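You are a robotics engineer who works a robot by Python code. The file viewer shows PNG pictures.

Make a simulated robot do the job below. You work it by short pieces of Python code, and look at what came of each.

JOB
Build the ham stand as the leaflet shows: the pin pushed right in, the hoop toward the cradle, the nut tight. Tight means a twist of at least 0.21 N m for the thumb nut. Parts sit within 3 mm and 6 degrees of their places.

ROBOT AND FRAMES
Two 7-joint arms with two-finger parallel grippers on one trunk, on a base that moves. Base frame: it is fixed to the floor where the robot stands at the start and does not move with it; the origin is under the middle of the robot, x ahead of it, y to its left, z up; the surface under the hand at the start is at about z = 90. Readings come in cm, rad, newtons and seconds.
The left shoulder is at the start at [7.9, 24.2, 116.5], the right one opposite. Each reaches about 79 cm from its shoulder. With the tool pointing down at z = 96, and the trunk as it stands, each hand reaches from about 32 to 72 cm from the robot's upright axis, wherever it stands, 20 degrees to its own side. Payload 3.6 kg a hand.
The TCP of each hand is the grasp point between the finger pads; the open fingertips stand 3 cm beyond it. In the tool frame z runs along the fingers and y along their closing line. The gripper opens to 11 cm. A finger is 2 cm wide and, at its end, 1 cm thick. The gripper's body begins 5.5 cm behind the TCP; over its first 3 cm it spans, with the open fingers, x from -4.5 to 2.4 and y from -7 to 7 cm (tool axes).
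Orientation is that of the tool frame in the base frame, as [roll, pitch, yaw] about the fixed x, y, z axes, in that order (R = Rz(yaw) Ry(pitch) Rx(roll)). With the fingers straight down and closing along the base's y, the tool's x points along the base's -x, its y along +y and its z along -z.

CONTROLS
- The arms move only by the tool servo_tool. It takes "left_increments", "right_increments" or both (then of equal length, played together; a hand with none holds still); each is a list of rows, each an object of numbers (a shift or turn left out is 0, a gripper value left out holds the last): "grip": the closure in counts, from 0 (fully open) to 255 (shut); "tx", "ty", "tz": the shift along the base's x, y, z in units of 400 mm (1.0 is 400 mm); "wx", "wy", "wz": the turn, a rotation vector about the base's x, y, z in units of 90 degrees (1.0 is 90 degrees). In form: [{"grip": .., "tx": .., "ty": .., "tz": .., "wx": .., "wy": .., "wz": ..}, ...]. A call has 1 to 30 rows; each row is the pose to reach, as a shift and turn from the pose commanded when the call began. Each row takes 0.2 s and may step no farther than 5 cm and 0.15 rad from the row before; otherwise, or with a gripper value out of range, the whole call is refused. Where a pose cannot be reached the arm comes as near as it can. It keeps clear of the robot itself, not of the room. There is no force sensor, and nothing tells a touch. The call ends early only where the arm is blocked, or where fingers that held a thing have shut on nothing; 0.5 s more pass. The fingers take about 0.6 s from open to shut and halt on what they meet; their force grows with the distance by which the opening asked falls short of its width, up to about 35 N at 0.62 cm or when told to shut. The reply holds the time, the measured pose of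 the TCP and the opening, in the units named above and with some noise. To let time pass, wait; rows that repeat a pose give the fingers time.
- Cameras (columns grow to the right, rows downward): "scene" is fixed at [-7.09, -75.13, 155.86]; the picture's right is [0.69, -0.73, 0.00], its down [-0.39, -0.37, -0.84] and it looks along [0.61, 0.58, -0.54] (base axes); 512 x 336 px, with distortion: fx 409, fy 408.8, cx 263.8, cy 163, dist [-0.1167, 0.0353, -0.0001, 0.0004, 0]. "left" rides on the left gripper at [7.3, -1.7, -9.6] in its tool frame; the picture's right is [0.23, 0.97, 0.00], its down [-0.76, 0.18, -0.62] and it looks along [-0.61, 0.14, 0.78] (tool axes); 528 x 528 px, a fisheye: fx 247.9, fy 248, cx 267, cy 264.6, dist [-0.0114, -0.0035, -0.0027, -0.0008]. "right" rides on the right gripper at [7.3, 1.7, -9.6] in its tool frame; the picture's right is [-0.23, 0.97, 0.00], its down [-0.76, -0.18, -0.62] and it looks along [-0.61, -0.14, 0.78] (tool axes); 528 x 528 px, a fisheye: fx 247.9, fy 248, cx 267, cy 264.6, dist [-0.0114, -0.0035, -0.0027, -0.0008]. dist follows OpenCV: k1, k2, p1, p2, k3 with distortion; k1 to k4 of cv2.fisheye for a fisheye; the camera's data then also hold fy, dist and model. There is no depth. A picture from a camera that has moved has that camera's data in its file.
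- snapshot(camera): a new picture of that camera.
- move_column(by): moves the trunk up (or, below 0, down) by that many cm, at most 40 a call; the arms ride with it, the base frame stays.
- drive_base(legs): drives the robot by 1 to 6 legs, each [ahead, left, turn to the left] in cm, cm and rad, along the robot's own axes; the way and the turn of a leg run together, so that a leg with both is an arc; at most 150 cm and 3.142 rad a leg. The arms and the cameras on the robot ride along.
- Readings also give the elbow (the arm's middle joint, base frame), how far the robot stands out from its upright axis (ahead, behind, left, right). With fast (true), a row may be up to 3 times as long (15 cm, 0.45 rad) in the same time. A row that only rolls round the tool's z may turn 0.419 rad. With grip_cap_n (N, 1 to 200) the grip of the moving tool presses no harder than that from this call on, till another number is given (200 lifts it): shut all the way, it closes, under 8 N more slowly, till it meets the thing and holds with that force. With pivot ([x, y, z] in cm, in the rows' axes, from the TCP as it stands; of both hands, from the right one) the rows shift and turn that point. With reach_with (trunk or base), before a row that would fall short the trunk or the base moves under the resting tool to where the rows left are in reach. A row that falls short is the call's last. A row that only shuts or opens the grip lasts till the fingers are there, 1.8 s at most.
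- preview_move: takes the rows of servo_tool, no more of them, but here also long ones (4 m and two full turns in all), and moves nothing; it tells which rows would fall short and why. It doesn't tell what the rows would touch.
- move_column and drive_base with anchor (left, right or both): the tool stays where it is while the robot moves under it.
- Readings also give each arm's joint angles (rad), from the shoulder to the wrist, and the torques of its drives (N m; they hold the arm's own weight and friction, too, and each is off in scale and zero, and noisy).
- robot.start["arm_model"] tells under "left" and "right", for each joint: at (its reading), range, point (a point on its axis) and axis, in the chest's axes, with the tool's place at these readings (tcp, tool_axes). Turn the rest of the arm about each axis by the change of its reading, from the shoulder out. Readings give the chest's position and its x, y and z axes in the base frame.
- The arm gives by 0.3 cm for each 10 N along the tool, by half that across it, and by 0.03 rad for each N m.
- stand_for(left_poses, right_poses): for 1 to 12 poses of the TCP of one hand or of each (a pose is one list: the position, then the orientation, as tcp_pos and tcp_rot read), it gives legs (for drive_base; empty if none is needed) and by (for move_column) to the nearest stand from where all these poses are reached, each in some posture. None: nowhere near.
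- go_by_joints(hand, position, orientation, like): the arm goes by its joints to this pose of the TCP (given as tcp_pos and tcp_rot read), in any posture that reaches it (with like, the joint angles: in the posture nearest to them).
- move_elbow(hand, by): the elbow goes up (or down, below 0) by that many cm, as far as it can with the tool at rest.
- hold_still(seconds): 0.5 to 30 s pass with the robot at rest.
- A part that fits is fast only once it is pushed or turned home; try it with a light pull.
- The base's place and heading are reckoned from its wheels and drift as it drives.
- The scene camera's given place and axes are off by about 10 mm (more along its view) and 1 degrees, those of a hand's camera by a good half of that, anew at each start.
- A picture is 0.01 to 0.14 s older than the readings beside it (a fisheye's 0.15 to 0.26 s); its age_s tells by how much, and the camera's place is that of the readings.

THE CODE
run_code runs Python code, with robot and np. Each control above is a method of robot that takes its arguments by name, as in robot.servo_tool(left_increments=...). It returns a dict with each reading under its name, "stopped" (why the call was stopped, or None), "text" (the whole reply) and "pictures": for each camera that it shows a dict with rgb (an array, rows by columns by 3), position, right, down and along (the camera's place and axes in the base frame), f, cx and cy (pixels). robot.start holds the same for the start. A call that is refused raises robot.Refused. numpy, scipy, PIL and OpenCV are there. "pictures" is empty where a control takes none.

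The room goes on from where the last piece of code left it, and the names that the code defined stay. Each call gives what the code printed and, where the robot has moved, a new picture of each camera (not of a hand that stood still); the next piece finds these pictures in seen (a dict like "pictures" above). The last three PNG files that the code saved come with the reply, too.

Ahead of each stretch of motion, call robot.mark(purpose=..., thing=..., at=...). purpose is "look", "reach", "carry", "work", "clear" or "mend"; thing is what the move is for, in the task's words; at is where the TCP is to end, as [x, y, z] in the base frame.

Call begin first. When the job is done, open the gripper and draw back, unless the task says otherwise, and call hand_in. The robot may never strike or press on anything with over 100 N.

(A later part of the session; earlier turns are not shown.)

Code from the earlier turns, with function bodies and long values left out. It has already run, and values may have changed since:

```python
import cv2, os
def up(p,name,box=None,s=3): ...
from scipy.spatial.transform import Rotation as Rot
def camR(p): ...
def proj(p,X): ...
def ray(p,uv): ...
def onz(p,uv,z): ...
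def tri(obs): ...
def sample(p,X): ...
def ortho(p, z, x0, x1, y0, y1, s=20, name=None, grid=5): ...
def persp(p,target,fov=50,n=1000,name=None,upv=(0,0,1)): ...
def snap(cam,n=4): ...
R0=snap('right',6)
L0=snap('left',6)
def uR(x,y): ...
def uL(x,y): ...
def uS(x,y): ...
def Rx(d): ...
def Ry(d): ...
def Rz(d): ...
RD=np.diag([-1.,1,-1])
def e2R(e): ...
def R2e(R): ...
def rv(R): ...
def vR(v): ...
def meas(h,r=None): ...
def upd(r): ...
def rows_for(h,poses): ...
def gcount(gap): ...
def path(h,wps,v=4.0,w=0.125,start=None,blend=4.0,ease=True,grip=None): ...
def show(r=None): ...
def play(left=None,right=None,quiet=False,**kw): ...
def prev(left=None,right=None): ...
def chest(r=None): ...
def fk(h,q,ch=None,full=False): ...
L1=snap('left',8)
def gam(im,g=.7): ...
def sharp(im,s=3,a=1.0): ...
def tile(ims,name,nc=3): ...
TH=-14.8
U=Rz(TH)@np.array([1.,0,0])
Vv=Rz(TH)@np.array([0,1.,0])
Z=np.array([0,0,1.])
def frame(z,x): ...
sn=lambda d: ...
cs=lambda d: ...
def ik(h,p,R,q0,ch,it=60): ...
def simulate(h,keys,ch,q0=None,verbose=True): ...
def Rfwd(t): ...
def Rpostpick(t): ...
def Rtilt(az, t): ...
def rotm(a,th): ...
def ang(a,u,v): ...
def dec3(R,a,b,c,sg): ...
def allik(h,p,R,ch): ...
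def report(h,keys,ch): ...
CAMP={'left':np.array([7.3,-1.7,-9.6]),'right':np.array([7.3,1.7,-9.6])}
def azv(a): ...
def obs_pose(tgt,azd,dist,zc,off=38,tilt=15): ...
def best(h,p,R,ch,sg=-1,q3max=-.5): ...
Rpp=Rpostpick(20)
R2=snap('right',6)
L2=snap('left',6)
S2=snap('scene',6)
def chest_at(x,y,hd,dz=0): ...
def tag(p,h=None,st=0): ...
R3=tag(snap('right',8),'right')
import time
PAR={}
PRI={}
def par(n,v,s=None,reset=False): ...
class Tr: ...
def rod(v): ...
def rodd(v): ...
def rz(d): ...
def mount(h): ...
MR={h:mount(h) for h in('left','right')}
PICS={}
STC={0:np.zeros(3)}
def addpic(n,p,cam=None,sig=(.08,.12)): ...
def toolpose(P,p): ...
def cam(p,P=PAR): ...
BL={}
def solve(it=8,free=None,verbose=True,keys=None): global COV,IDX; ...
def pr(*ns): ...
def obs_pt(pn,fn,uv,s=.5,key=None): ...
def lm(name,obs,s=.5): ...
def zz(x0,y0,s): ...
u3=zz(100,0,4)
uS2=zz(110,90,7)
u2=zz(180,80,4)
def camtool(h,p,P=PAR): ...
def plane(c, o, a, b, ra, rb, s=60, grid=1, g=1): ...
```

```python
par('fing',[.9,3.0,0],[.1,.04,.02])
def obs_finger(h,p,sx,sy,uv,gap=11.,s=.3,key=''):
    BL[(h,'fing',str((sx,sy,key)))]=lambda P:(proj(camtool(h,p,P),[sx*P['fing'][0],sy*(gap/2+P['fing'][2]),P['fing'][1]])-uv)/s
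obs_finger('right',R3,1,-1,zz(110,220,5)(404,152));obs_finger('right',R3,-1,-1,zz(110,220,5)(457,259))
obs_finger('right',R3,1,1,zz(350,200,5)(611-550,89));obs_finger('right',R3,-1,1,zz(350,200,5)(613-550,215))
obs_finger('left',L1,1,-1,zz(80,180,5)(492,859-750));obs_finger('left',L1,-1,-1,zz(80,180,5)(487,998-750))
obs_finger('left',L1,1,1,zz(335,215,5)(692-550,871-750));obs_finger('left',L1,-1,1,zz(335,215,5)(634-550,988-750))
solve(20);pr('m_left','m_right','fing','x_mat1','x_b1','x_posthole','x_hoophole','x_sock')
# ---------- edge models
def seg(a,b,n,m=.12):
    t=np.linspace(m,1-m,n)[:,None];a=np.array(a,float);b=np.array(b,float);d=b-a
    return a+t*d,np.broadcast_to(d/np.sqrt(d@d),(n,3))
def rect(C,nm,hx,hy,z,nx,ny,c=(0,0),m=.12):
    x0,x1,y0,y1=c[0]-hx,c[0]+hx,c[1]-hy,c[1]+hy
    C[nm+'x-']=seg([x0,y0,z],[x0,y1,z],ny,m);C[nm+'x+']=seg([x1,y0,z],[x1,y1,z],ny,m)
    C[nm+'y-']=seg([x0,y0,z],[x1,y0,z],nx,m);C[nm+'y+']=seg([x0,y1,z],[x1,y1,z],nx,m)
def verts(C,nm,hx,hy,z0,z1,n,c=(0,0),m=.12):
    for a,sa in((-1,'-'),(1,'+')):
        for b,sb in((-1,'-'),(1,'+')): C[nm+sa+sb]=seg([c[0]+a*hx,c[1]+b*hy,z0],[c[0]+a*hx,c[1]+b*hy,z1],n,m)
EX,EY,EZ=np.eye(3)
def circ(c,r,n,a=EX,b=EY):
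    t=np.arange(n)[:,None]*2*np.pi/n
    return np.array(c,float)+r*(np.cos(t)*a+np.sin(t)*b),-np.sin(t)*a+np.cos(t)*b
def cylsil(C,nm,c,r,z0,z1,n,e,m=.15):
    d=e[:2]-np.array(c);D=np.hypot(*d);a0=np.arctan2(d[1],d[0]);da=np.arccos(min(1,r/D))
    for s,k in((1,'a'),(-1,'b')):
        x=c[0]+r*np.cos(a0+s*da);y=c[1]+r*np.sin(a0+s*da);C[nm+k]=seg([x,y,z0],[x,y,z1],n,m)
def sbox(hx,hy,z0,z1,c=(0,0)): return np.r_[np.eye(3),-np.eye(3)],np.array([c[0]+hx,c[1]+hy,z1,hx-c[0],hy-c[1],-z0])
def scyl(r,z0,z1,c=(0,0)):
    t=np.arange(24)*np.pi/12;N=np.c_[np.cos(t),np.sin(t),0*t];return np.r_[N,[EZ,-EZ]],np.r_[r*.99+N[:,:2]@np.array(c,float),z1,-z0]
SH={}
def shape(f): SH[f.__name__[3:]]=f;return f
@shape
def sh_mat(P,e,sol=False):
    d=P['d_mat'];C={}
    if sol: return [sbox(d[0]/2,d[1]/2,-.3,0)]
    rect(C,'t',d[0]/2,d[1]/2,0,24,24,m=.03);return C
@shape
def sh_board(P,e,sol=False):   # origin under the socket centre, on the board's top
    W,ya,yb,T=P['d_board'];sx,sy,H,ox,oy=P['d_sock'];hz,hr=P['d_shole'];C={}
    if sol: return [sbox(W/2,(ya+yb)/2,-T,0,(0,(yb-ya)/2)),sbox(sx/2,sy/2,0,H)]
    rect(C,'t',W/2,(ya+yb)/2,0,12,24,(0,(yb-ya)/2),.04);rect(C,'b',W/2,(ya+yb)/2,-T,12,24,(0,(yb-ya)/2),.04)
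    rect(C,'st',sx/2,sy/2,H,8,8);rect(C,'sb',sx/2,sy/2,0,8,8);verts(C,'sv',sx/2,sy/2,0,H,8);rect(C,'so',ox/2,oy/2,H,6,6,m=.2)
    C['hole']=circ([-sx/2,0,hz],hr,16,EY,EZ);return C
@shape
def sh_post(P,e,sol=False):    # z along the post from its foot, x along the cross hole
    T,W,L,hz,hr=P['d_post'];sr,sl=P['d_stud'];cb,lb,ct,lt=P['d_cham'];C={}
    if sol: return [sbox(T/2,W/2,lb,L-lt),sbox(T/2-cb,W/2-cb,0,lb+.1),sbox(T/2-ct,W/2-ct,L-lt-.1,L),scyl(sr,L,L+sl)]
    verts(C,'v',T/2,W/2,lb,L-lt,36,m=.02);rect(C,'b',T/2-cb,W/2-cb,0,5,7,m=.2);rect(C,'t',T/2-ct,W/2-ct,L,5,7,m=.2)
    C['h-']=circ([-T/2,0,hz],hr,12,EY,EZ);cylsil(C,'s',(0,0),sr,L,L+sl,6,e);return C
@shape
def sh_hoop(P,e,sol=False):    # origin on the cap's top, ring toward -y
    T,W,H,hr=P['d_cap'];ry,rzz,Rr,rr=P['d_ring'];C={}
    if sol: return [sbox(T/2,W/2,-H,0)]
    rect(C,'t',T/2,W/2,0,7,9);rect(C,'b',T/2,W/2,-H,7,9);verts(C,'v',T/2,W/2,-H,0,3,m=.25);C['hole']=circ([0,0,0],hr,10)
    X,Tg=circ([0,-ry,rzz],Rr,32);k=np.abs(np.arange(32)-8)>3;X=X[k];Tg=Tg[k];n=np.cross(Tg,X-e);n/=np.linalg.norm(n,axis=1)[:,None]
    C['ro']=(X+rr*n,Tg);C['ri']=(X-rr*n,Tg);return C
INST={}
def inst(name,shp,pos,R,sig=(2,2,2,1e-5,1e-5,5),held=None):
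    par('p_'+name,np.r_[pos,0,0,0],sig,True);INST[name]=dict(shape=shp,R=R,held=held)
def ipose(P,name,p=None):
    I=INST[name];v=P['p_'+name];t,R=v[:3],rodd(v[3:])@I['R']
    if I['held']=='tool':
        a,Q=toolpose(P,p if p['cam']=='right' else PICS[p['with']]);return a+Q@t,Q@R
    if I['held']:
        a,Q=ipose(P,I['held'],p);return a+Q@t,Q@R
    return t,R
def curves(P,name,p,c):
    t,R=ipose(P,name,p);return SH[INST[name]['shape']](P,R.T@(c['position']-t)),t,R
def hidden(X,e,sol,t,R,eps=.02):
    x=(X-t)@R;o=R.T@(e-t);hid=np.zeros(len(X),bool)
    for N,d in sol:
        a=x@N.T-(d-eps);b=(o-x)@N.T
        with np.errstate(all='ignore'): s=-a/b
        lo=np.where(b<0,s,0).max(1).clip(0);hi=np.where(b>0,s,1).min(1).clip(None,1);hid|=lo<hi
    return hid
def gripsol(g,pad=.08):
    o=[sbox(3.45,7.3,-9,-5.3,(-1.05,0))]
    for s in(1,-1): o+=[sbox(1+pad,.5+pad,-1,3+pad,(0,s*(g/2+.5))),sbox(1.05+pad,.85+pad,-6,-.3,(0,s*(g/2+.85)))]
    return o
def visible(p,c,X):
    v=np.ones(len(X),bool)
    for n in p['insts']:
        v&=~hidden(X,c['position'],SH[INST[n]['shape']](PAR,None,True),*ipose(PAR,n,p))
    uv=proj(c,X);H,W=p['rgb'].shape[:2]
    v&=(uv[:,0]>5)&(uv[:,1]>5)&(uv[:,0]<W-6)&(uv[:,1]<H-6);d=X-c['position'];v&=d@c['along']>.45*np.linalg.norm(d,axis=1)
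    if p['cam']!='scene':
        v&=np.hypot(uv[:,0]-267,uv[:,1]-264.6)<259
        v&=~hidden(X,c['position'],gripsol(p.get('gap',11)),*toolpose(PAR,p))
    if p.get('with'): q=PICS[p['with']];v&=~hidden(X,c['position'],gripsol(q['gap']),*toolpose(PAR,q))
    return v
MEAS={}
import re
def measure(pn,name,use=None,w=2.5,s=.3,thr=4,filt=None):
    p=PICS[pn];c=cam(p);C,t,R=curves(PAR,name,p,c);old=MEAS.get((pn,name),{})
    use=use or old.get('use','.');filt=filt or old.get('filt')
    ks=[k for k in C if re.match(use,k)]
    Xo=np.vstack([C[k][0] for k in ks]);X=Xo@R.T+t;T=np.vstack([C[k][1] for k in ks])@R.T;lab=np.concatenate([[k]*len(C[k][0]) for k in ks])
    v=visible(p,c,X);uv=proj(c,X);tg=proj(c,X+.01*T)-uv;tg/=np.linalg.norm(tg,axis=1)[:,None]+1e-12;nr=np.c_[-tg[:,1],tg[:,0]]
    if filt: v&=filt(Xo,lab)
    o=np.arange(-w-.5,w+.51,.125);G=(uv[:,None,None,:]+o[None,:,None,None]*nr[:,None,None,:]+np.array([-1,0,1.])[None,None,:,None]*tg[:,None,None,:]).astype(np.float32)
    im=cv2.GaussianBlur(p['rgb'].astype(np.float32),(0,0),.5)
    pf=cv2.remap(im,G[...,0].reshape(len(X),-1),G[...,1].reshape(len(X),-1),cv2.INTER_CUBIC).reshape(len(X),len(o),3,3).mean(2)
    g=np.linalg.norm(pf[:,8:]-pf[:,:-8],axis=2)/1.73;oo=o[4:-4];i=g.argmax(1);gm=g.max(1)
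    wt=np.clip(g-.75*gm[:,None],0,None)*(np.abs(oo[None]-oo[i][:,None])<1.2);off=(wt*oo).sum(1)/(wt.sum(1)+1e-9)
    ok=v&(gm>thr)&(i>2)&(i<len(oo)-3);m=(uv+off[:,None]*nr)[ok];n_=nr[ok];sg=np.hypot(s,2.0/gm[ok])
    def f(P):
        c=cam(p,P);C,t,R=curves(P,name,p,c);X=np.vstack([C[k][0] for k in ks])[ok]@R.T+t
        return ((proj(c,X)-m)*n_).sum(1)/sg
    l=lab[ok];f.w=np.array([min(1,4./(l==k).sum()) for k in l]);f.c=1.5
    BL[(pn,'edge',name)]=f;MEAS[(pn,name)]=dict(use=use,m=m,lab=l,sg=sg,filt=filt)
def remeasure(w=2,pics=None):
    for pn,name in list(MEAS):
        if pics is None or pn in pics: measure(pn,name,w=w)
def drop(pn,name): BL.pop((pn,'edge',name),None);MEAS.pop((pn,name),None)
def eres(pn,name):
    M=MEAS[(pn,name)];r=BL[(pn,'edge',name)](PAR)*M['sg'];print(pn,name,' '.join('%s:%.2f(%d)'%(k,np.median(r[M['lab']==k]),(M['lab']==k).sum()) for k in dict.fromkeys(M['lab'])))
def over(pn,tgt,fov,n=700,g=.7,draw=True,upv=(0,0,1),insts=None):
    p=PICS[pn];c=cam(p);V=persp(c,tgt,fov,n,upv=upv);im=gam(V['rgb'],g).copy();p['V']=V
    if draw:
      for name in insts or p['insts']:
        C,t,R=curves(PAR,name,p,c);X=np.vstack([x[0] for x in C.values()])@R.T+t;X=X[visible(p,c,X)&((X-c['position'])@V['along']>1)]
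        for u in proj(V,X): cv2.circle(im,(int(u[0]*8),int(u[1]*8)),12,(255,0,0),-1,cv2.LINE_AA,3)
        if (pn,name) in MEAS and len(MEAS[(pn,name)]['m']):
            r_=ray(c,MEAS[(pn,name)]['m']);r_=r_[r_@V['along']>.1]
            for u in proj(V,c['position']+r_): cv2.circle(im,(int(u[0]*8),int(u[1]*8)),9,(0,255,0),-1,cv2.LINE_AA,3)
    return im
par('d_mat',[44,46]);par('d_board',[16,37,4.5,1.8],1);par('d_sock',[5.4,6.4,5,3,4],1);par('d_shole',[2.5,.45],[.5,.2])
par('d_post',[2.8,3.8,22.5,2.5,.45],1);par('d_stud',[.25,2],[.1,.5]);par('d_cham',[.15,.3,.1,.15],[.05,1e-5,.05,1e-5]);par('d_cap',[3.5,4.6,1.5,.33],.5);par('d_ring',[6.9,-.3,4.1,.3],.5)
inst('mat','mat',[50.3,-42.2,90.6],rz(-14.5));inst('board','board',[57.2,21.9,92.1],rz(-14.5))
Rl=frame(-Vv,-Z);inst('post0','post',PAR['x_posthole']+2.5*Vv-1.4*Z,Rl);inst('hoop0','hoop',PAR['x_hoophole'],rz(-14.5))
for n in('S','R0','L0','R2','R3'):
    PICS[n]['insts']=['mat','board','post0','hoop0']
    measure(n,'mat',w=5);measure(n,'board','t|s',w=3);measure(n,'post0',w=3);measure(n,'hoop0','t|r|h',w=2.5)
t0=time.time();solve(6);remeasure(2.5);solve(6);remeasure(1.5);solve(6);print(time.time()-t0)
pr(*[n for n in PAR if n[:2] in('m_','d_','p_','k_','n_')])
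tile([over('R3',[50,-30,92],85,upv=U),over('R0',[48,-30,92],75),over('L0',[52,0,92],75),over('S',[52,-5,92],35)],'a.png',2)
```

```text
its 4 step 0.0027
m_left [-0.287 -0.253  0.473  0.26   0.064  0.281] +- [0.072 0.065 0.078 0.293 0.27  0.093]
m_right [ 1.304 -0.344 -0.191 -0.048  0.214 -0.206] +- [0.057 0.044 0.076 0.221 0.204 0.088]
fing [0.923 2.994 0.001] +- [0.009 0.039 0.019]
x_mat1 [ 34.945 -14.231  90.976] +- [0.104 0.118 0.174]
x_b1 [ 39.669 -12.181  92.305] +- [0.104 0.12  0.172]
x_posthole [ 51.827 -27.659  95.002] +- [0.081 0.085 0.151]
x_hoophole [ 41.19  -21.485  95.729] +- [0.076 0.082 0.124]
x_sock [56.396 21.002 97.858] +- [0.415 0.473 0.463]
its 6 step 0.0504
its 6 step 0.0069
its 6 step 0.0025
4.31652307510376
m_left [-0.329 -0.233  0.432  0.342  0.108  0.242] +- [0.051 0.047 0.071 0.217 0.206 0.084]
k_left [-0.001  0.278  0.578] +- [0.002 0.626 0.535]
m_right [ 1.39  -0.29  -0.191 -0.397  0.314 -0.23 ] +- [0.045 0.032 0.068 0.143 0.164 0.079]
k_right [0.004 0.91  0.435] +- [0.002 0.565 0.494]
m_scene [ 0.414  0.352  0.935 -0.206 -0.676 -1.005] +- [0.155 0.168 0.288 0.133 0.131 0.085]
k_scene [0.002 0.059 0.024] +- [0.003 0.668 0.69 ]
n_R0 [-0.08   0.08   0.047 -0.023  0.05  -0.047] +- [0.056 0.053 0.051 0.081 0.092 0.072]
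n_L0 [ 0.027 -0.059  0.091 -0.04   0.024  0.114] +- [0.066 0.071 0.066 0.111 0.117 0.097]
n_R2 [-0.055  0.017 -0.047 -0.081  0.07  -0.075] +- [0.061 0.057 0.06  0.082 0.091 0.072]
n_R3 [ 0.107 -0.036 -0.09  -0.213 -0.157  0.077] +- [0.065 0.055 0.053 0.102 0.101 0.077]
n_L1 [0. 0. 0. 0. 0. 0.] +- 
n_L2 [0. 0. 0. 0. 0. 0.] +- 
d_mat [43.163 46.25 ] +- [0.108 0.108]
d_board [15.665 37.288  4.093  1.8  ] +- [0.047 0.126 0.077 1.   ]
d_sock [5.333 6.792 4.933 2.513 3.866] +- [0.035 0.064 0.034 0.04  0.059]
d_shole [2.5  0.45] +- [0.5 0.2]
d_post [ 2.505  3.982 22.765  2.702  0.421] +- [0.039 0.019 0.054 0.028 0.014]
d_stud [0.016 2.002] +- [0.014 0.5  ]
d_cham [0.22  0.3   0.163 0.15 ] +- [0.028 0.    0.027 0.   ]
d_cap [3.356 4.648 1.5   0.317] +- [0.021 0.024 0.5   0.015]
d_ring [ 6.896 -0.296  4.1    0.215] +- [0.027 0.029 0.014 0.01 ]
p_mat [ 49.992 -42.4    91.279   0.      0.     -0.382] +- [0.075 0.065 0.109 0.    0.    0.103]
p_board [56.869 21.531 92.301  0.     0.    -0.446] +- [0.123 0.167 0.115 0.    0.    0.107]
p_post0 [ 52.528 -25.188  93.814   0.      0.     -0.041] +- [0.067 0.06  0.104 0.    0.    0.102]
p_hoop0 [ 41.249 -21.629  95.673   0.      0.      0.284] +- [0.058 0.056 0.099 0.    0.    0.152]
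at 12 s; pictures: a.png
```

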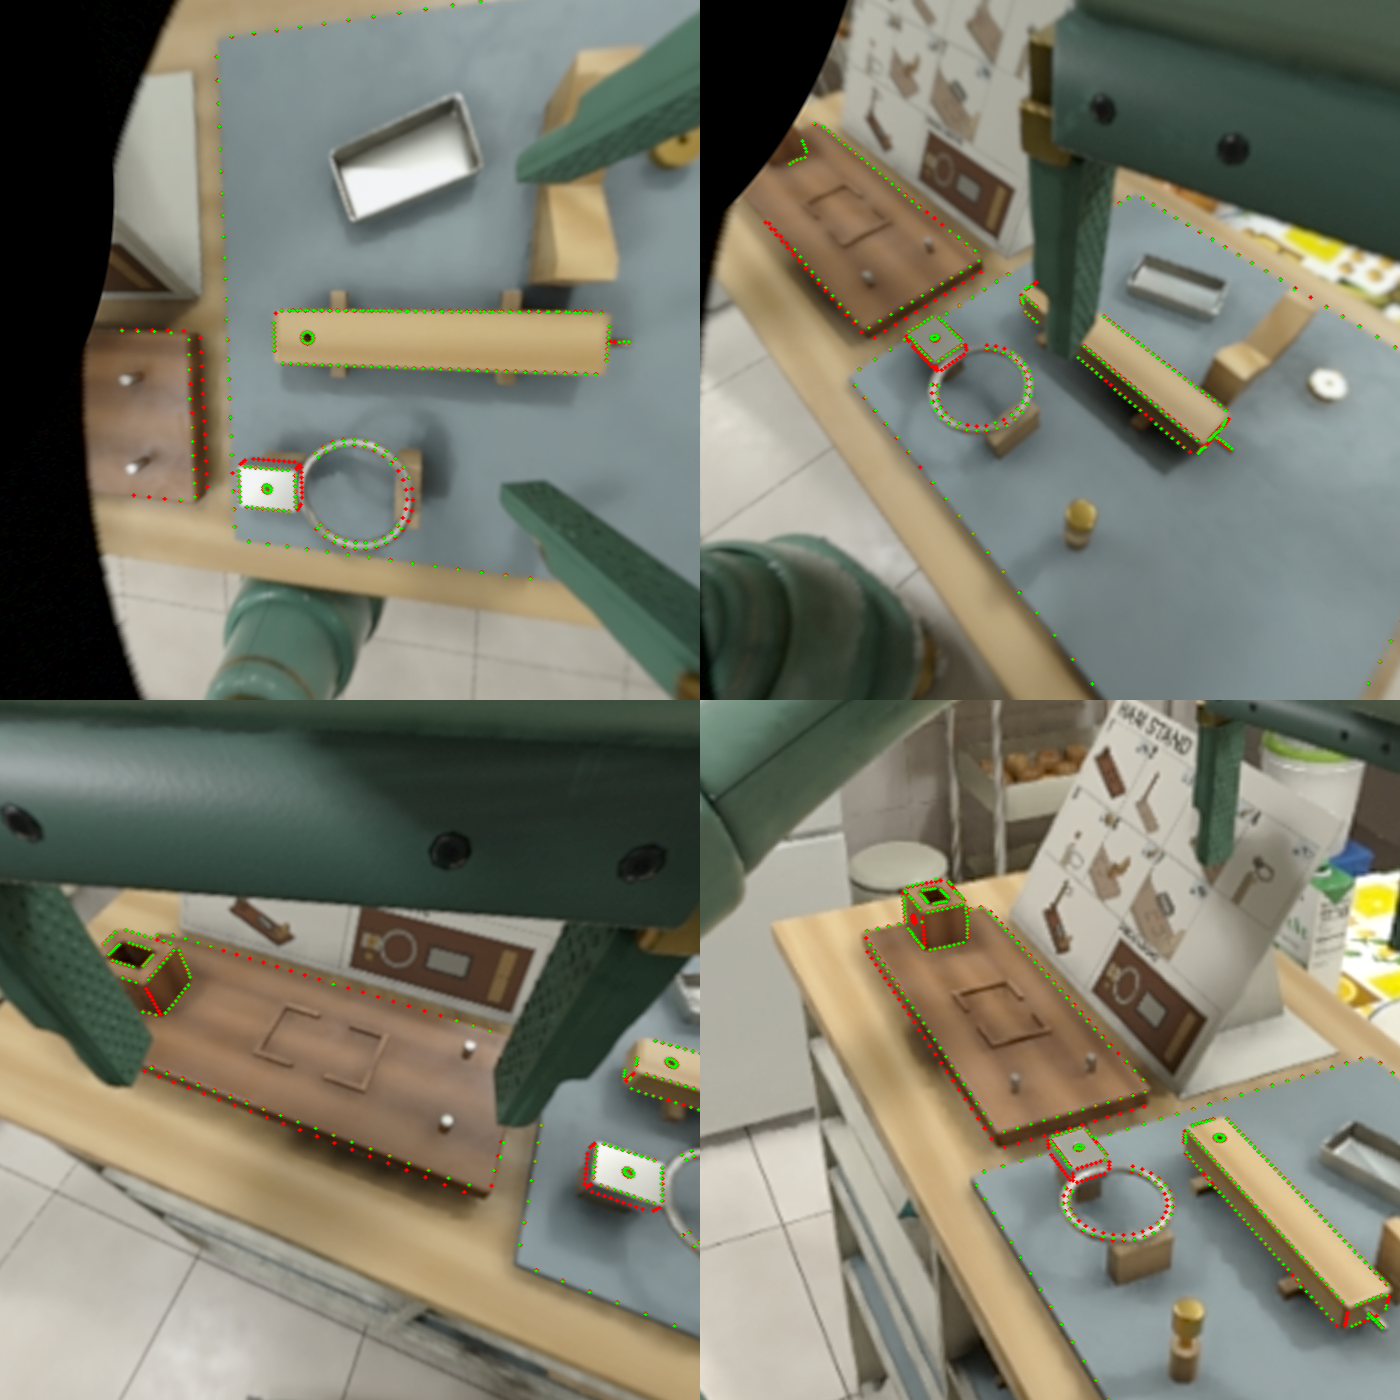

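```python
for n in('S','R0','L0','R2','R3'): measure(n,'post0','v|b|t|h',w=1.5)
par('d_stud',[.25,2],[.1,.5],True);solve(5)
t,Rp=ipose(PAR,'post0');print(t,Rp)
GZ=10.5
pg=t+GZ*Rp[:,2]-1.2*Rpp[:,2];print(pg)
SK=np.r_[PAR['p_board'][:2],0]
for st in[(8.5,19,14,14),(9,19,18,14),(9.5,21,16,14)]:
    ch=chest_at(*st);print(st)
    for nm,p,R in [('postins',SK+Z*110,Rfwd(20)),('back',SK-6*U+Z*105,Rfwd(20)),('pinpre',SK-11*U+Z*96,Rfwd(45)),('pinin',SK-5*U+Z*96,Rfwd(45))]+[('pin%d'%a,np.array([34.1,-41,101])-1.5*azv(a),Rtilt(a,45)) for a in(-165,-135,-105)]+[('hoopP2',[41.2,-21.6,99],Rtilt(-105,0)),('hoopO2',SK+Z*121,Rtilt(-105,0)),('hoopP3',[41.2,-21.6,99],Rtilt(165,0)),('hoopO3',SK+Z*121,Rtilt(165,0))]:
        m_,q,d=best('right',p,R,ch);print('  %-9s m %.2f d %.1f'%(nm,m_,d),None if q is None else q.round(1))
    report('left',[('obsLow',*obs_pose(SK,75,20,101)),('obsHigh',*obs_pose(SK,80,20,117))],ch)
stB=(9.0,20,15)
pc=rz(-stB[2])@(SK-5*U+112*Z-np.array([stB[0],stB[1],0]));Rc=rz(-stB[2])@Rfwd(20);print(pc)
prev(right=[(pg,Rpp),(pg+9*Z,Rpp),(pc,Rc)])
simulate('right',[('g',pg,Rpp),('l',pg+9*Z,Rpp),('c',pc,Rc)],chest());
Tp=(Rpp.T@(t-pg),Rpp.T@Rp)
for p,R,_ in path('right',[(pg+9*Z,Rpp),(pc,Rc)],start=(pg,Rpp)): print(p.round(1),'foot',(p+R@Tp[0]).round(1),'stud',(p+R@(Tp[0]+25*Tp[1][:,2])).round(1),'cam',(p+R@CAMP['right']).round(1))
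```

```text
its 4 step 0.0022
[ 52.547 -25.185  93.808] [[ 0.     0.966 -0.259]
 [ 0.    -0.259 -0.966]
 [-1.     0.     0.   ]]
[ 49.726 -35.725  94.936]
(8.5, 19, 14, 14)
  postins   m 0.49 d 38.8 [ 0.6  0.1 -1.   1.9  0.1 -2.4  2. ]
  back      m 0.46 d 39.5 [ 0.4  0.1 -1.1  1.9 -0.  -2.4  2.1]
  pinpre    m 0.42 d 40.4 [ 0.3  0.  -1.1  1.9  0.4 -2.4  2.3]
  pinin     m 0.52 d 41.8 [ 0.5  0.1 -1.   1.8  0.5 -2.3  2.2]
  pin-165   m 0.63 d 47.9 [ 1.2  1.7 -1.8  1.5  2.2 -2.1  0.5]
  pin-135   m 0.67 d 40.9 [ 0.1  1.9 -0.9  1.8  1.8 -1.6  0.2]
  pin-105   m 0.39 d 34.3 [-0.5  2.2 -0.8  2.1  1.2 -1.1  0.2]
  hoopP2    m 0.28 d 31.7 [-0.4  2.2 -0.7  2.2  1.5 -0.3 -0.3]
  hoopO2    m 0.42 d 46.5 [ 1.8  0.4 -1.5  1.6  2.4 -2.1  0.8]
  hoopP3    m 0.28 d 31.7 [-0.4  2.2 -0.7  2.2  1.5 -0.3  1.3]
  hoopO3    m 0.42 d 46.5 [ 1.8  0.4 -1.5  1.6  2.4 -2.1  2.4]
obsLow    d 51.1  | [ 1.2  0.5 -1.6  1.3 -0.4  0.3  1.4] m0.90 q3[-2.5,0.3] n35 | [ 0.9  0.4 -1.   1.3  2.  -0.6 -0.9] m0.80 q3[-2.5,0.3] n32
obsHigh   d 49.5  | [ 1.5  0.5 -1.6  1.4 -0.8  0.5  2. ] m0.93 q3[-2.5,0.1] n32 | [ 1.2  0.4 -1.   1.4  2.  -0.8 -0.5] m0.83 q3[-2.5,0.3] n33
(9, 19, 18, 14)
  postins   m 0.48 d 37.2 [ 0.5  0.1 -0.9  2.  -0.  -2.3  1.9]
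  back      m 0.46 d 38.1 [ 0.3  0.1 -1.   2.  -0.2 -2.3  2. ]
  pinpre    m 0.41 d 39.2 [ 0.2  0.  -1.   1.9  0.2 -2.4  2.2]
  pinin     m 0.51 d 40.3 [ 0.3  0.1 -0.9  1.9  0.4 -2.3  2.2]
  pin-165   m 0.66 d 47.2 [ 1.2  1.8 -1.9  1.5  2.2 -2.1  0.5]
  pin-135   m 0.63 d 40.2 [ 0.3  1.9 -1.3  1.9  1.8 -1.5  0.2]
  pin-105   m 0.36 d 33.7 [-0.5  2.2 -1.   2.2  1.1 -1.   0.3]
  hoopP2    m 0.24 d 30.7 [ 2.2  2.3 -2.3  2.3  1.7 -1.9 -0.3]
  hoopO2    m 0.41 d 44.5 [ 1.8  0.5 -1.5  1.7  2.5 -2.1  0.9]
  hoopP3    m 0.24 d 30.7 [ 2.2  2.3 -2.3  2.3  1.7 -1.9  1.3]
  hoopO3    m 0.41 d 44.5 [ 1.8  0.5 -1.5  1.7  2.5 -2.1  2.4]
obsLow    d 52.3  | [ 1.2  0.4 -1.6  1.2 -0.4  0.4  1.4] m0.80 q3[-2.5,0.2] n34 | [ 0.9  0.3 -1.   1.2  2.1 -0.6 -0.9] m0.72 q3[-2.5,0.2] n31
obsHigh   d 50.7  | [ 1.5  0.4 -1.6  1.3 -0.7  0.5  1.9] m0.83 q3[-2.5,0.1] n33 | [ 1.2  0.3 -1.   1.3  2.1 -0.8 -0.5] m0.74 q3[-2.5,0.2] n32
(9.5, 21, 16, 14)
  postins   m 0.46 d 36.1 [ 0.5  0.1 -0.9  2.1  0.  -2.4  1.9]
  back      m 0.50 d 37.0 [ 0.3  0.1 -1.1  2.  -0.1 -2.4  2. ]
  pinpre    m 0.44 d 38.0 [ 0.2  0.1 -1.   2.   0.3 -2.4  2.2]
  pinin     m 0.52 d 39.3 [ 0.3  0.1 -0.9  1.9  0.3 -2.3  2.1]
  pin-165   m 0.67 d 48.6 [ 1.2  1.8 -1.8  1.5  2.2 -2.   0.4]
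  pin-135   m 0.69 d 41.5 [ 0.6  1.9 -1.5  1.8  1.8 -1.7  0.1]
  pin-105   m 0.42 d 35.0 [-0.4  2.1 -1.   2.1  1.1 -1.   0.2]
  hoopP2    m 0.29 d 31.9 [-0.4  2.3 -0.8  2.2  1.5 -0.2 -0.4]
  hoopO2    m 0.41 d 43.8 [ 1.9  0.5 -1.6  1.7  2.5 -2.   0.8]
  hoopP3    m 0.29 d 31.9 [-0.4  2.3 -0.8  2.2  1.5 -0.2  1.2]
  hoopO3    m 0.41 d 43.8 [ 1.9  0.5 -1.6  1.7  2.5 -2.   2.4]
obsLow    d 50.9  | [ 1.2  0.4 -1.6  1.3 -0.3  0.3  1.4] m0.83 q3[-2.6,0.2] n35 | [ 1.   0.4 -1.1  1.3  2.  -0.5 -0.9] m0.78 q3[-2.6,0.2] n33
obsHigh   d 49.2  | [ 1.6  0.5 -1.6  1.4 -0.8  0.4  2. ] m0.86 q3[-2.5,0.0] n33 | [ 1.3  0.4 -1.1  1.4  2.  -0.7 -0.5] m0.81 q3[-2.5,0.1] n32
[ 42.317  -8.435 112.   ]
right hand would fall short: row 3 (row 3: joint 3, 7 at its end (1 is at the shoulder); short by 18.0 cm and 1.187 rad; another posture of the arm reaches the last pose; with reach_with the robot looks for a place from which the rows are in reach)
g         [ 1.28  1.01 -1.62  1.35  2.11 -1.18  2.37] err 0.000 margin 0.51 elbow [ 22. -49. 124.] wrist [ 48. -42. 113.]
l         [ 1.46  1.09 -1.6   1.49  2.19 -1.39  2.55] err 0.000 margin 0.46 elbow [ 21. -51. 127.] wrist [ 48. -42. 122.]
c         [ 2.4  -0.4  -2.53  2.09  1.78 -1.54  3.  ] err 0.452 margin 0.00 elbow [ 26. -11. 148.] wrist [ 29.  -1. 121.]
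[ 49.7 -35.7  96.9] foot [ 52.5 -25.2  95.8] stud [ 46.1 -49.3  95.8] cam [ 52.3 -32.7 108.4]
[ 49.7 -35.7 100.8] foot [ 52.5 -25.2  99.7] stud [ 46.1 -49.3  99.7] cam [ 52.3 -32.7 112.4]
[ 49.5 -35.1 103.5] foot [ 52.1 -24.5 102.1] stud [ 46.3 -48.8 102.9] cam [ 51.8 -31.6 115. ]
[ 49.1 -33.6 104.6] foot [ 51.2 -23.1 102.3] stud [ 46.6 -47.5 104.9] cam [ 50.8 -29.  115.7]
[ 48.7 -31.9 105.1] foot [ 50.2 -21.5 101.9] stud [ 47.  -45.8 106.7] cam [ 49.6 -26.1 115.8]
[ 48.2 -30.1 105.6] foot [ 49.2 -20.  101.4] stud [ 47.3 -43.9 108.5] cam [ 48.3 -23.4 115.7]
[ 47.7 -28.4 106.1] foot [ 48.3 -18.7 101. ] stud [ 47.6 -41.9 110.4] cam [ 46.9 -20.7 115.5]
[ 47.3 -26.6 106.6] foot [ 47.4 -17.5 100.6] stud [ 47.8 -39.6 112.2] cam [ 45.6 -18.2 115.2]
[ 46.8 -24.9 107.1] foot [ 46.7 -16.4 100.2] stud [ 47.9 -37.2 114. ] cam [ 44.2 -15.8 114.7]
[ 46.3 -23.2 107.6] foot [ 46.  -15.4  99.9] stud [ 47.9 -34.7 115.7] cam [ 42.8 -13.5 114.2]
[ 45.8 -21.4 108.2] foot [ 45.3 -14.5  99.7] stud [ 47.7 -32.  117.4] cam [ 41.5 -11.5 113.6]
[ 45.4 -19.7 108.7] foot [ 44.8 -13.6  99.6] stud [ 47.5 -29.2 118.9] cam [ 40.2  -9.6 112.9]
[ 44.9 -18.  109.2] foot [ 44.3 -12.8  99.5] stud [ 47.2 -26.3 120.4] cam [ 38.9  -7.8 112.2]
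[ 44.4 -16.2 109.7] foot [ 44.  -12.1  99.5] stud [ 46.7 -23.2 121.8] cam [ 37.7  -6.3 111.5]
[ 44.  -14.5 110.2] foot [ 43.7 -11.4  99.7] stud [ 46.2 -20.1 123. ] cam [ 36.5  -4.9 110.8]
[ 43.5 -12.8 110.7] foot [ 43.5 -10.7  99.9] stud [ 45.5 -17.  124.1] cam [ 35.5  -3.7 110. ]
[ 43.  -11.  111.2] foot [ 43.4 -10.  100.3] stud [ 44.7 -13.8 125. ] cam [ 34.5  -2.6 109.3]
[ 42.6  -9.3 111.7] foot [ 43.3  -9.3 100.8] stud [ 43.8 -10.6 125.8] cam [ 33.6  -1.6 108.7]
[ 42.3  -8.4 112. ] foot [ 43.3  -9.  101.1] stud [ 43.3  -9.  126.1] cam [ 33.2  -1.2 108.4]
at 12 s; pictures: scene
```

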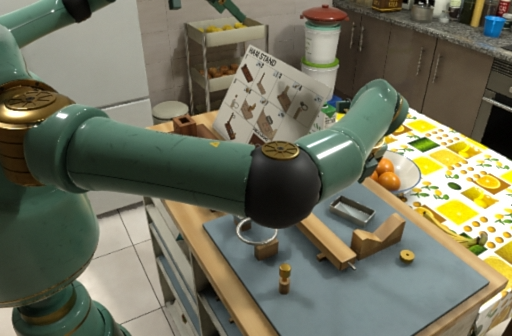

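```python
def Raz(az,t): # tool z at azimuth az, t below the horizon, camera below/behind
    return rz(az)@Ry(-(90-t))@RD
print(np.abs(Raz(TH-90,110)-Rpp).max(),np.abs(Raz(TH-15,20)-Rc).max())
for az,tt,pm in[(-45,85,[46,-27,108]),(-35,75,[46,-26,109]),(-25,70,[45,-25,109]),(-50,50,[47,-30,110])]:
    wp=[(pg,Rpp),(pg+9*Z,Rpp),(np.array(pm,float),Raz(az,tt)),(pc,Rc),(pc+rz(-15)@(4*U)-9*Z,Rc)]
    print(az,tt);prev(right=wp);simulate('right',[('',)+w for w in wp],chest())
```

```text
2.220446049250313e-16 2.220446049250313e-16
-45 85
right hand would fall short: row 4, 5 (row 4: joint 7 at its end (1 is at the shoulder); short by 9.4 cm and 0.593 rad; another posture of the arm reaches the last pose; with reach_with the robot looks for a place from which the rows are in reach)
          [ 1.28  1.01 -1.62  1.35  2.11 -1.18  2.37] err 0.000 margin 0.51 elbow [ 22. -49. 124.] wrist [ 48. -42. 113.]
          [ 1.46  1.09 -1.6   1.49  2.19 -1.39  2.55] err 0.000 margin 0.46 elbow [ 21. -51. 127.] wrist [ 48. -42. 122.]
          [ 1.62  0.92 -1.66  1.85  2.   -1.79  2.29] err 0.000 margin 0.48 elbow [ 26. -47. 130.] wrist [ 45. -26. 127.]
          [ 2.4  -0.4  -2.53  2.09  1.78 -1.54  3.  ] err 0.355 margin 0.00 elbow [ 26. -11. 148.] wrist [ 29.  -1. 121.]
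          [ 1.91 -0.33 -2.57  1.87  1.62 -1.92  3.  ] err 0.532 margin 0.00 elbow [ 33. -13. 136.] wrist [ 29.   0. 110.]
-35 75
right hand would fall short: row 4, 5 (row 4: joint 7 at its end (1 is at the shoulder); short by 9.0 cm and 0.506 rad; another posture of the arm reaches the last pose; with reach_with the robot looks for a place from which the rows are in reach)
          [ 1.28  1.01 -1.62  1.35  2.11 -1.18  2.37] err 0.000 margin 0.51 elbow [ 22. -49. 124.] wrist [ 48. -42. 113.]
          [ 1.46  1.09 -1.6   1.49  2.19 -1.39  2.55] err 0.000 margin 0.46 elbow [ 21. -51. 127.] wrist [ 48. -42. 122.]
          [ 1.64  0.9  -1.69  1.98  1.84 -1.82  2.28] err 0.000 margin 0.47 elbow [ 26. -47. 130.] wrist [ 42. -23. 127.]
          [ 2.39 -0.4  -2.53  2.09  1.78 -1.54  3.  ] err 0.398 margin 0.00 elbow [ 26. -11. 148.] wrist [ 29.  -1. 121.]
          [ 1.91 -0.33 -2.57  1.87  1.62 -1.92  3.  ] err 0.532 margin 0.00 elbow [ 33. -13. 136.] wrist [ 29.   0. 110.]
-25 70
right hand would fall short: row 4, 5 (row 4: joint 7 at its end (1 is at the shoulder); short by 8.3 cm and 0.471 rad; another posture of the arm reaches the last pose; with reach_with the robot looks for a place from which the rows are in reach)
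          [ 1.28  1.01 -1.62  1.35  2.11 -1.18  2.37] err 0.000 margin 0.51 elbow [ 22. -49. 124.] wrist [ 48. -42. 113.]
          [ 1.46  1.09 -1.6   1.49  2.19 -1.39  2.55] err 0.000 margin 0.46 elbow [ 21. -51. 127.] wrist [ 48. -42. 122.]
          [ 1.62  0.93 -1.68  2.09  1.71 -1.79  2.2 ] err 0.000 margin 0.42 elbow [ 25. -48. 130.] wrist [ 39. -22. 127.]
          [ 2.39 -0.4  -2.53  2.09  1.78 -1.55  3.  ] err 0.412 margin 0.00 elbow [ 26. -11. 148.] wrist [ 29.  -1. 121.]
          [ 1.91 -0.33 -2.57  1.87  1.62 -1.92  3.  ] err 0.532 margin 0.00 elbow [ 33. -13. 136.] wrist [ 29.   0. 110.]
-50 50
right hand would fall short: row 4, 5 (row 4: joint 7 at its end (1 is at the shoulder); short by 18.0 cm and 0.506 rad; another posture of the arm reaches the last pose; with reach_with the robot looks for a place from which the rows are in reach)
          [ 1.28  1.01 -1.62  1.35  2.11 -1.18  2.37] err 0.000 margin 0.51 elbow [ 22. -49. 124.] wrist [ 48. -42. 113.]
          [ 1.46  1.09 -1.6   1.49  2.19 -1.39  2.55] err 0.000 margin 0.46 elbow [ 21. -51. 127.] wrist [ 48. -42. 122.]
          [ 1.77  0.84 -1.94  2.07  1.62 -2.06  2.85] err 0.000 margin 0.16 elbow [ 27. -46. 133.] wrist [ 39. -21. 125.]
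          [ 2.4  -0.4  -2.53  2.09  1.78 -1.54  3.  ] err 0.390 margin 0.00 elbow [ 26. -11. 148.] wrist [ 29.  -1. 121.]
          [ 1.91 -0.33 -2.57  1.87  1.62 -1.92  3.  ] err 0.532 margin 0.00 elbow [ 33. -13. 136.] wrist [ 29.   0. 110.]
at 12 s; pictures: scene
```

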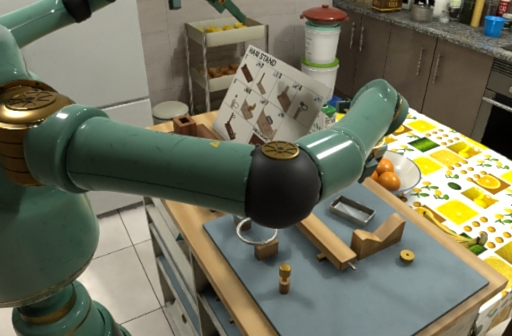

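```python
def prevq(h,wp):
    return robot.preview_move(**{h+'_increments':rows_for(h,wp)})['text']
for az,tt,pm in[(0,50,[48,-22,109]),(15,50,[48,-18,109]),(0,30,[50,-22,110]),(15,30,[50,-15,110]),(0,60,[50,-12,109]),(-15,40,[46,-28,110]),(0,25,[46,-26,110]),(-10,70,[54,-15,109])]:
    wp=[(pg,Rpp),(pg+9*Z,Rpp),(np.array(pm,float),Raz(az,tt)),(pc,Rc),(pc+rz(-15)@(4*U)-9*Z,Rc)]
    print(az,tt,pm,prevq('right',wp)[:130]);o=simulate('right',[('',)+w for w in wp],chest(),verbose=False);print('   ',o[2].round(2),o[3].round(2))
for p_,R_ in[(pc,Rc),([45,-22,110],Raz(-20,45)),([45,-20,111],Raz(-15,20))]:
    q,mg,d,E=allik('right',p_,R_,chest());k=(q[:,5]<0)&(q[:,2]<0.5);print(np.c_[q[k],mg[k],E[k]].round(2)[::2])
```

```text
0 50 [48, -22, 109] every row is in reach
    [ 1.52  0.96 -1.69  2.2   1.13 -1.51  1.85] [ 2.38 -0.4  -2.53  2.09  1.79 -1.57  3.  ]
15 50 [48, -18, 109] every row is in reach
    [ 1.48  0.93 -1.64  2.19  1.12 -1.34  1.56] [ 2.38 -0.4  -2.53  2.09  1.79 -1.57  3.  ]
0 30 [50, -22, 110] every row is in reach
    [ 1.5   0.96 -1.83  2.24  0.61 -1.47  2.09] [ 2.37 -0.4  -2.52  2.09  1.79 -1.59  3.  ]
15 30 [50, -15, 110] every row is in reach
    [ 1.48  0.87 -1.8   2.21  0.54 -1.27  1.89] [ 0.59  0.08 -1.1   2.08  0.44 -2.85  2.35]
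0 60 [50, -12, 109] every row is in reach
    [ 1.59  0.59 -1.68  1.95  1.45 -1.64  1.93] [ 2.39 -0.4  -2.53  2.09  1.78 -1.55  3.  ]
-15 40 [46, -28, 110] every row is in reach
    [ 1.54  1.08 -1.8   2.34  0.97 -1.72  2.23] [ 2.39 -0.4  -2.53  2.09  1.78 -1.55  3.  ]
0 25 [46, -26, 110] every row is in reach
    [ 1.43  1.16 -1.87  2.39  0.37 -1.44  2.12] [ 0.59  0.08 -1.1   2.08  0.44 -2.85  2.34]
-10 70 [54, -15, 109] every row is in reach
    [ 1.59  0.56 -1.63  1.67  1.7  -1.68  1.84] [ 2.39 -0.4  -2.53  2.09  1.78 -1.55  3.  ]
[[  0.54   0.05  -1.06   2.08   0.26  -2.71   2.18   0.16  20.05 -23.36 103.48]
 [  0.42  -0.02  -0.96   2.08  -0.08  -2.42   1.85   0.38  16.79 -21.11 101.98]
 [  0.31  -0.11  -0.87   2.08  -0.34  -2.19   1.61   0.29  13.53 -18.54 101.15]
 [  0.2   -0.21  -0.79   2.08  -0.55  -1.97   1.43   0.19  10.38 -15.73 101.  ]
 [  0.09  -0.32  -0.72   2.08  -0.72  -1.77   1.28   0.09   7.41 -12.75 101.55]
 [  2.24  -0.37  -2.45   2.08   1.83  -1.87  -2.77   0.03  28.92 -11.31 144.87]
 [  2.14  -0.26  -2.38   2.08   1.85  -2.08  -2.72   0.14  31.23 -14.32 143.01]
 [  2.03  -0.16  -2.31   2.08   1.9   -2.3   -2.66   0.24  33.1  -17.23 140.56]
 [  1.92  -0.07  -2.22   2.08   1.98  -2.56  -2.56   0.31  34.47 -19.92 137.6 ]]
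[[  1.64   0.82  -1.85   2.3    1.29  -1.97   2.56   0.21  27.57 -45.21 129.91]
 [  1.41   0.85  -1.6    2.3    1.29  -2.11   2.5    0.21  26.57 -45.69 125.49]
 [  1.19   0.83  -1.35   2.3    1.29  -2.25   2.44   0.21  25.39 -45.4  121.1 ]
 [  0.98   0.78  -1.12   2.3    1.27  -2.37   2.37   0.21  24.07 -44.35 116.88]
 [  0.8    0.7   -0.91   2.3    1.23  -2.47   2.28   0.21  22.64 -42.56 112.94]
 [  0.66   0.59  -0.74   2.3    1.17  -2.54   2.16   0.21  21.15 -40.1  109.41]
 [  0.55   0.47  -0.61   2.3    1.07  -2.58   2.01   0.21  19.64 -37.04 106.4 ]
 [  0.46   0.34  -0.49   2.3    0.94  -2.56   1.83   0.21  18.17 -33.47 103.99]
 [  0.39   0.2   -0.39   2.3    0.77  -2.51   1.61   0.21  16.76 -29.5  102.27]
 [  0.34   0.06  -0.3    2.3    0.59  -2.42   1.37   0.21  15.47 -25.24 101.28]
 [  0.3   -0.09  -0.22   2.3    0.4   -2.3    1.13   0.21  14.34 -20.84 101.05]
 [  0.27  -0.24  -0.14   2.3    0.23  -2.18   0.9    0.16  13.4  -16.42 101.6 ]
 [  0.26  -0.39  -0.06   2.3    0.07  -2.04   0.69   0.01  12.68 -12.12 102.9 ]
 [  2.14   0.57  -2.43   2.3    1.23  -1.54   2.74   0.13  29.19 -39.39 142.  ]
 [  2.01   0.67  -2.27   2.3    1.25  -1.68   2.68   0.21  28.9  -42.01 138.29]
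 [  1.84   0.76  -2.08   2.3    1.27  -1.83   2.62   0.21  28.35 -43.97 134.22]]
[[  1.3    0.77  -1.76   2.36   0.79  -2.33   2.66   0.15  27.13 -43.95 122.08]
 [  1.08   0.78  -1.52   2.36   0.67  -2.29   2.46   0.15  24.96 -44.19 118.  ]
 [  0.87   0.76  -1.3    2.36   0.54  -2.23   2.26   0.15  22.58 -43.65 114.08]
 [  0.67   0.7   -1.09   2.36   0.41  -2.16   2.05   0.15  20.06 -42.37 110.42]
 [  0.51   0.61  -0.91   2.36   0.28  -2.06   1.84   0.15  17.49 -40.38 107.13]
 [  0.37   0.51  -0.76   2.36   0.16  -1.96   1.63   0.15  14.94 -37.74 104.33]
 [  0.26   0.39  -0.63   2.36   0.05  -1.84   1.43   0.15  12.48 -34.53 102.08]
 [  0.17   0.26  -0.52   2.36  -0.04  -1.72   1.23   0.15  10.19 -30.85 100.47]
 [  0.1    0.12  -0.43   2.36  -0.12  -1.6    1.04   0.15   8.15 -26.82  99.54]
 [  0.04  -0.02  -0.35   2.36  -0.19  -1.48   0.85   0.15   6.4  -22.54  99.31]
 [ -0.01  -0.17  -0.27   2.36  -0.23  -1.36   0.66   0.15   5.02 -18.16  99.8 ]
 [ -0.04  -0.32  -0.2    2.36  -0.26  -1.24   0.47   0.08   4.03 -13.8  100.99]
 [  2.     0.38  -2.52   2.36   1.09  -2.14  -2.99   0.01  32.77 -34.17 138.94]
 [  1.6    0.69  -2.07   2.36   0.94  -2.32   2.91   0.09  29.85 -42.2  128.19]
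 [  1.41   0.75  -1.87   2.36   0.85  -2.33   2.75   0.15  28.12 -43.55 124.13]]
at 12 s; pictures: scene
```

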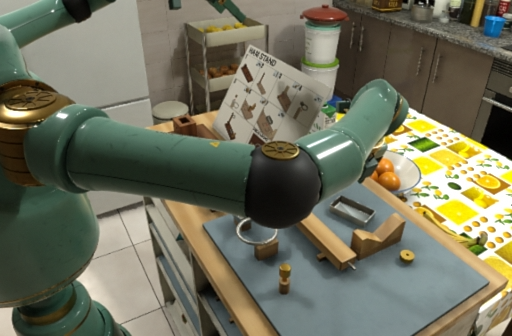

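```python
robot.mark(purpose='reach',thing='post',at=pg.tolist())
P_=path('right',[(pg,Rpp)],v=3.5,grip=gcount(6.5))
play(right=P_+[(pg,Rpp,gcount(6.5)),(pg,Rpp,255)])
R4=addpic('R4',tag(snap('right',6),'right'));R4['insts']=['mat','board','post0','hoop0']
tile([over('R4',pg+5*Vv,95,1000,upv=U)],'a.png',1)
```

```text
t 14.5 stopped None base [-0.19, -0.13, 0.003] chest [2.34, -0.08, 130.64]
left [ 62.38   6.3  133.12] err [-0.03 -0.03  0.17] rerr [-0.13 -0.14 -0.02] gap 11.0 
   q [1.749, 0.326, -1.204, 1.361, 1.593, -1.688, 1.227] tau [14.94, 0.4, 6.89, -0.13, -0.25, 0.32, 0.04] elbow [34.5, 31.51, 135.09]
right [ 49.72 -35.63  94.87] err [-0.006  0.095 -0.066] rerr [-0.01  0.2  -0.01] gap 3.96 
   q [1.285, 1.002, -1.63, 1.344, 2.117, -1.18, 2.368] tau [13.71, 2.41, 6.33, 1.6, 0.04, 0.11, 0.09] elbow [22.42, -49.1, 123.9]
at 15 s; pictures: scene, right, a.png
```

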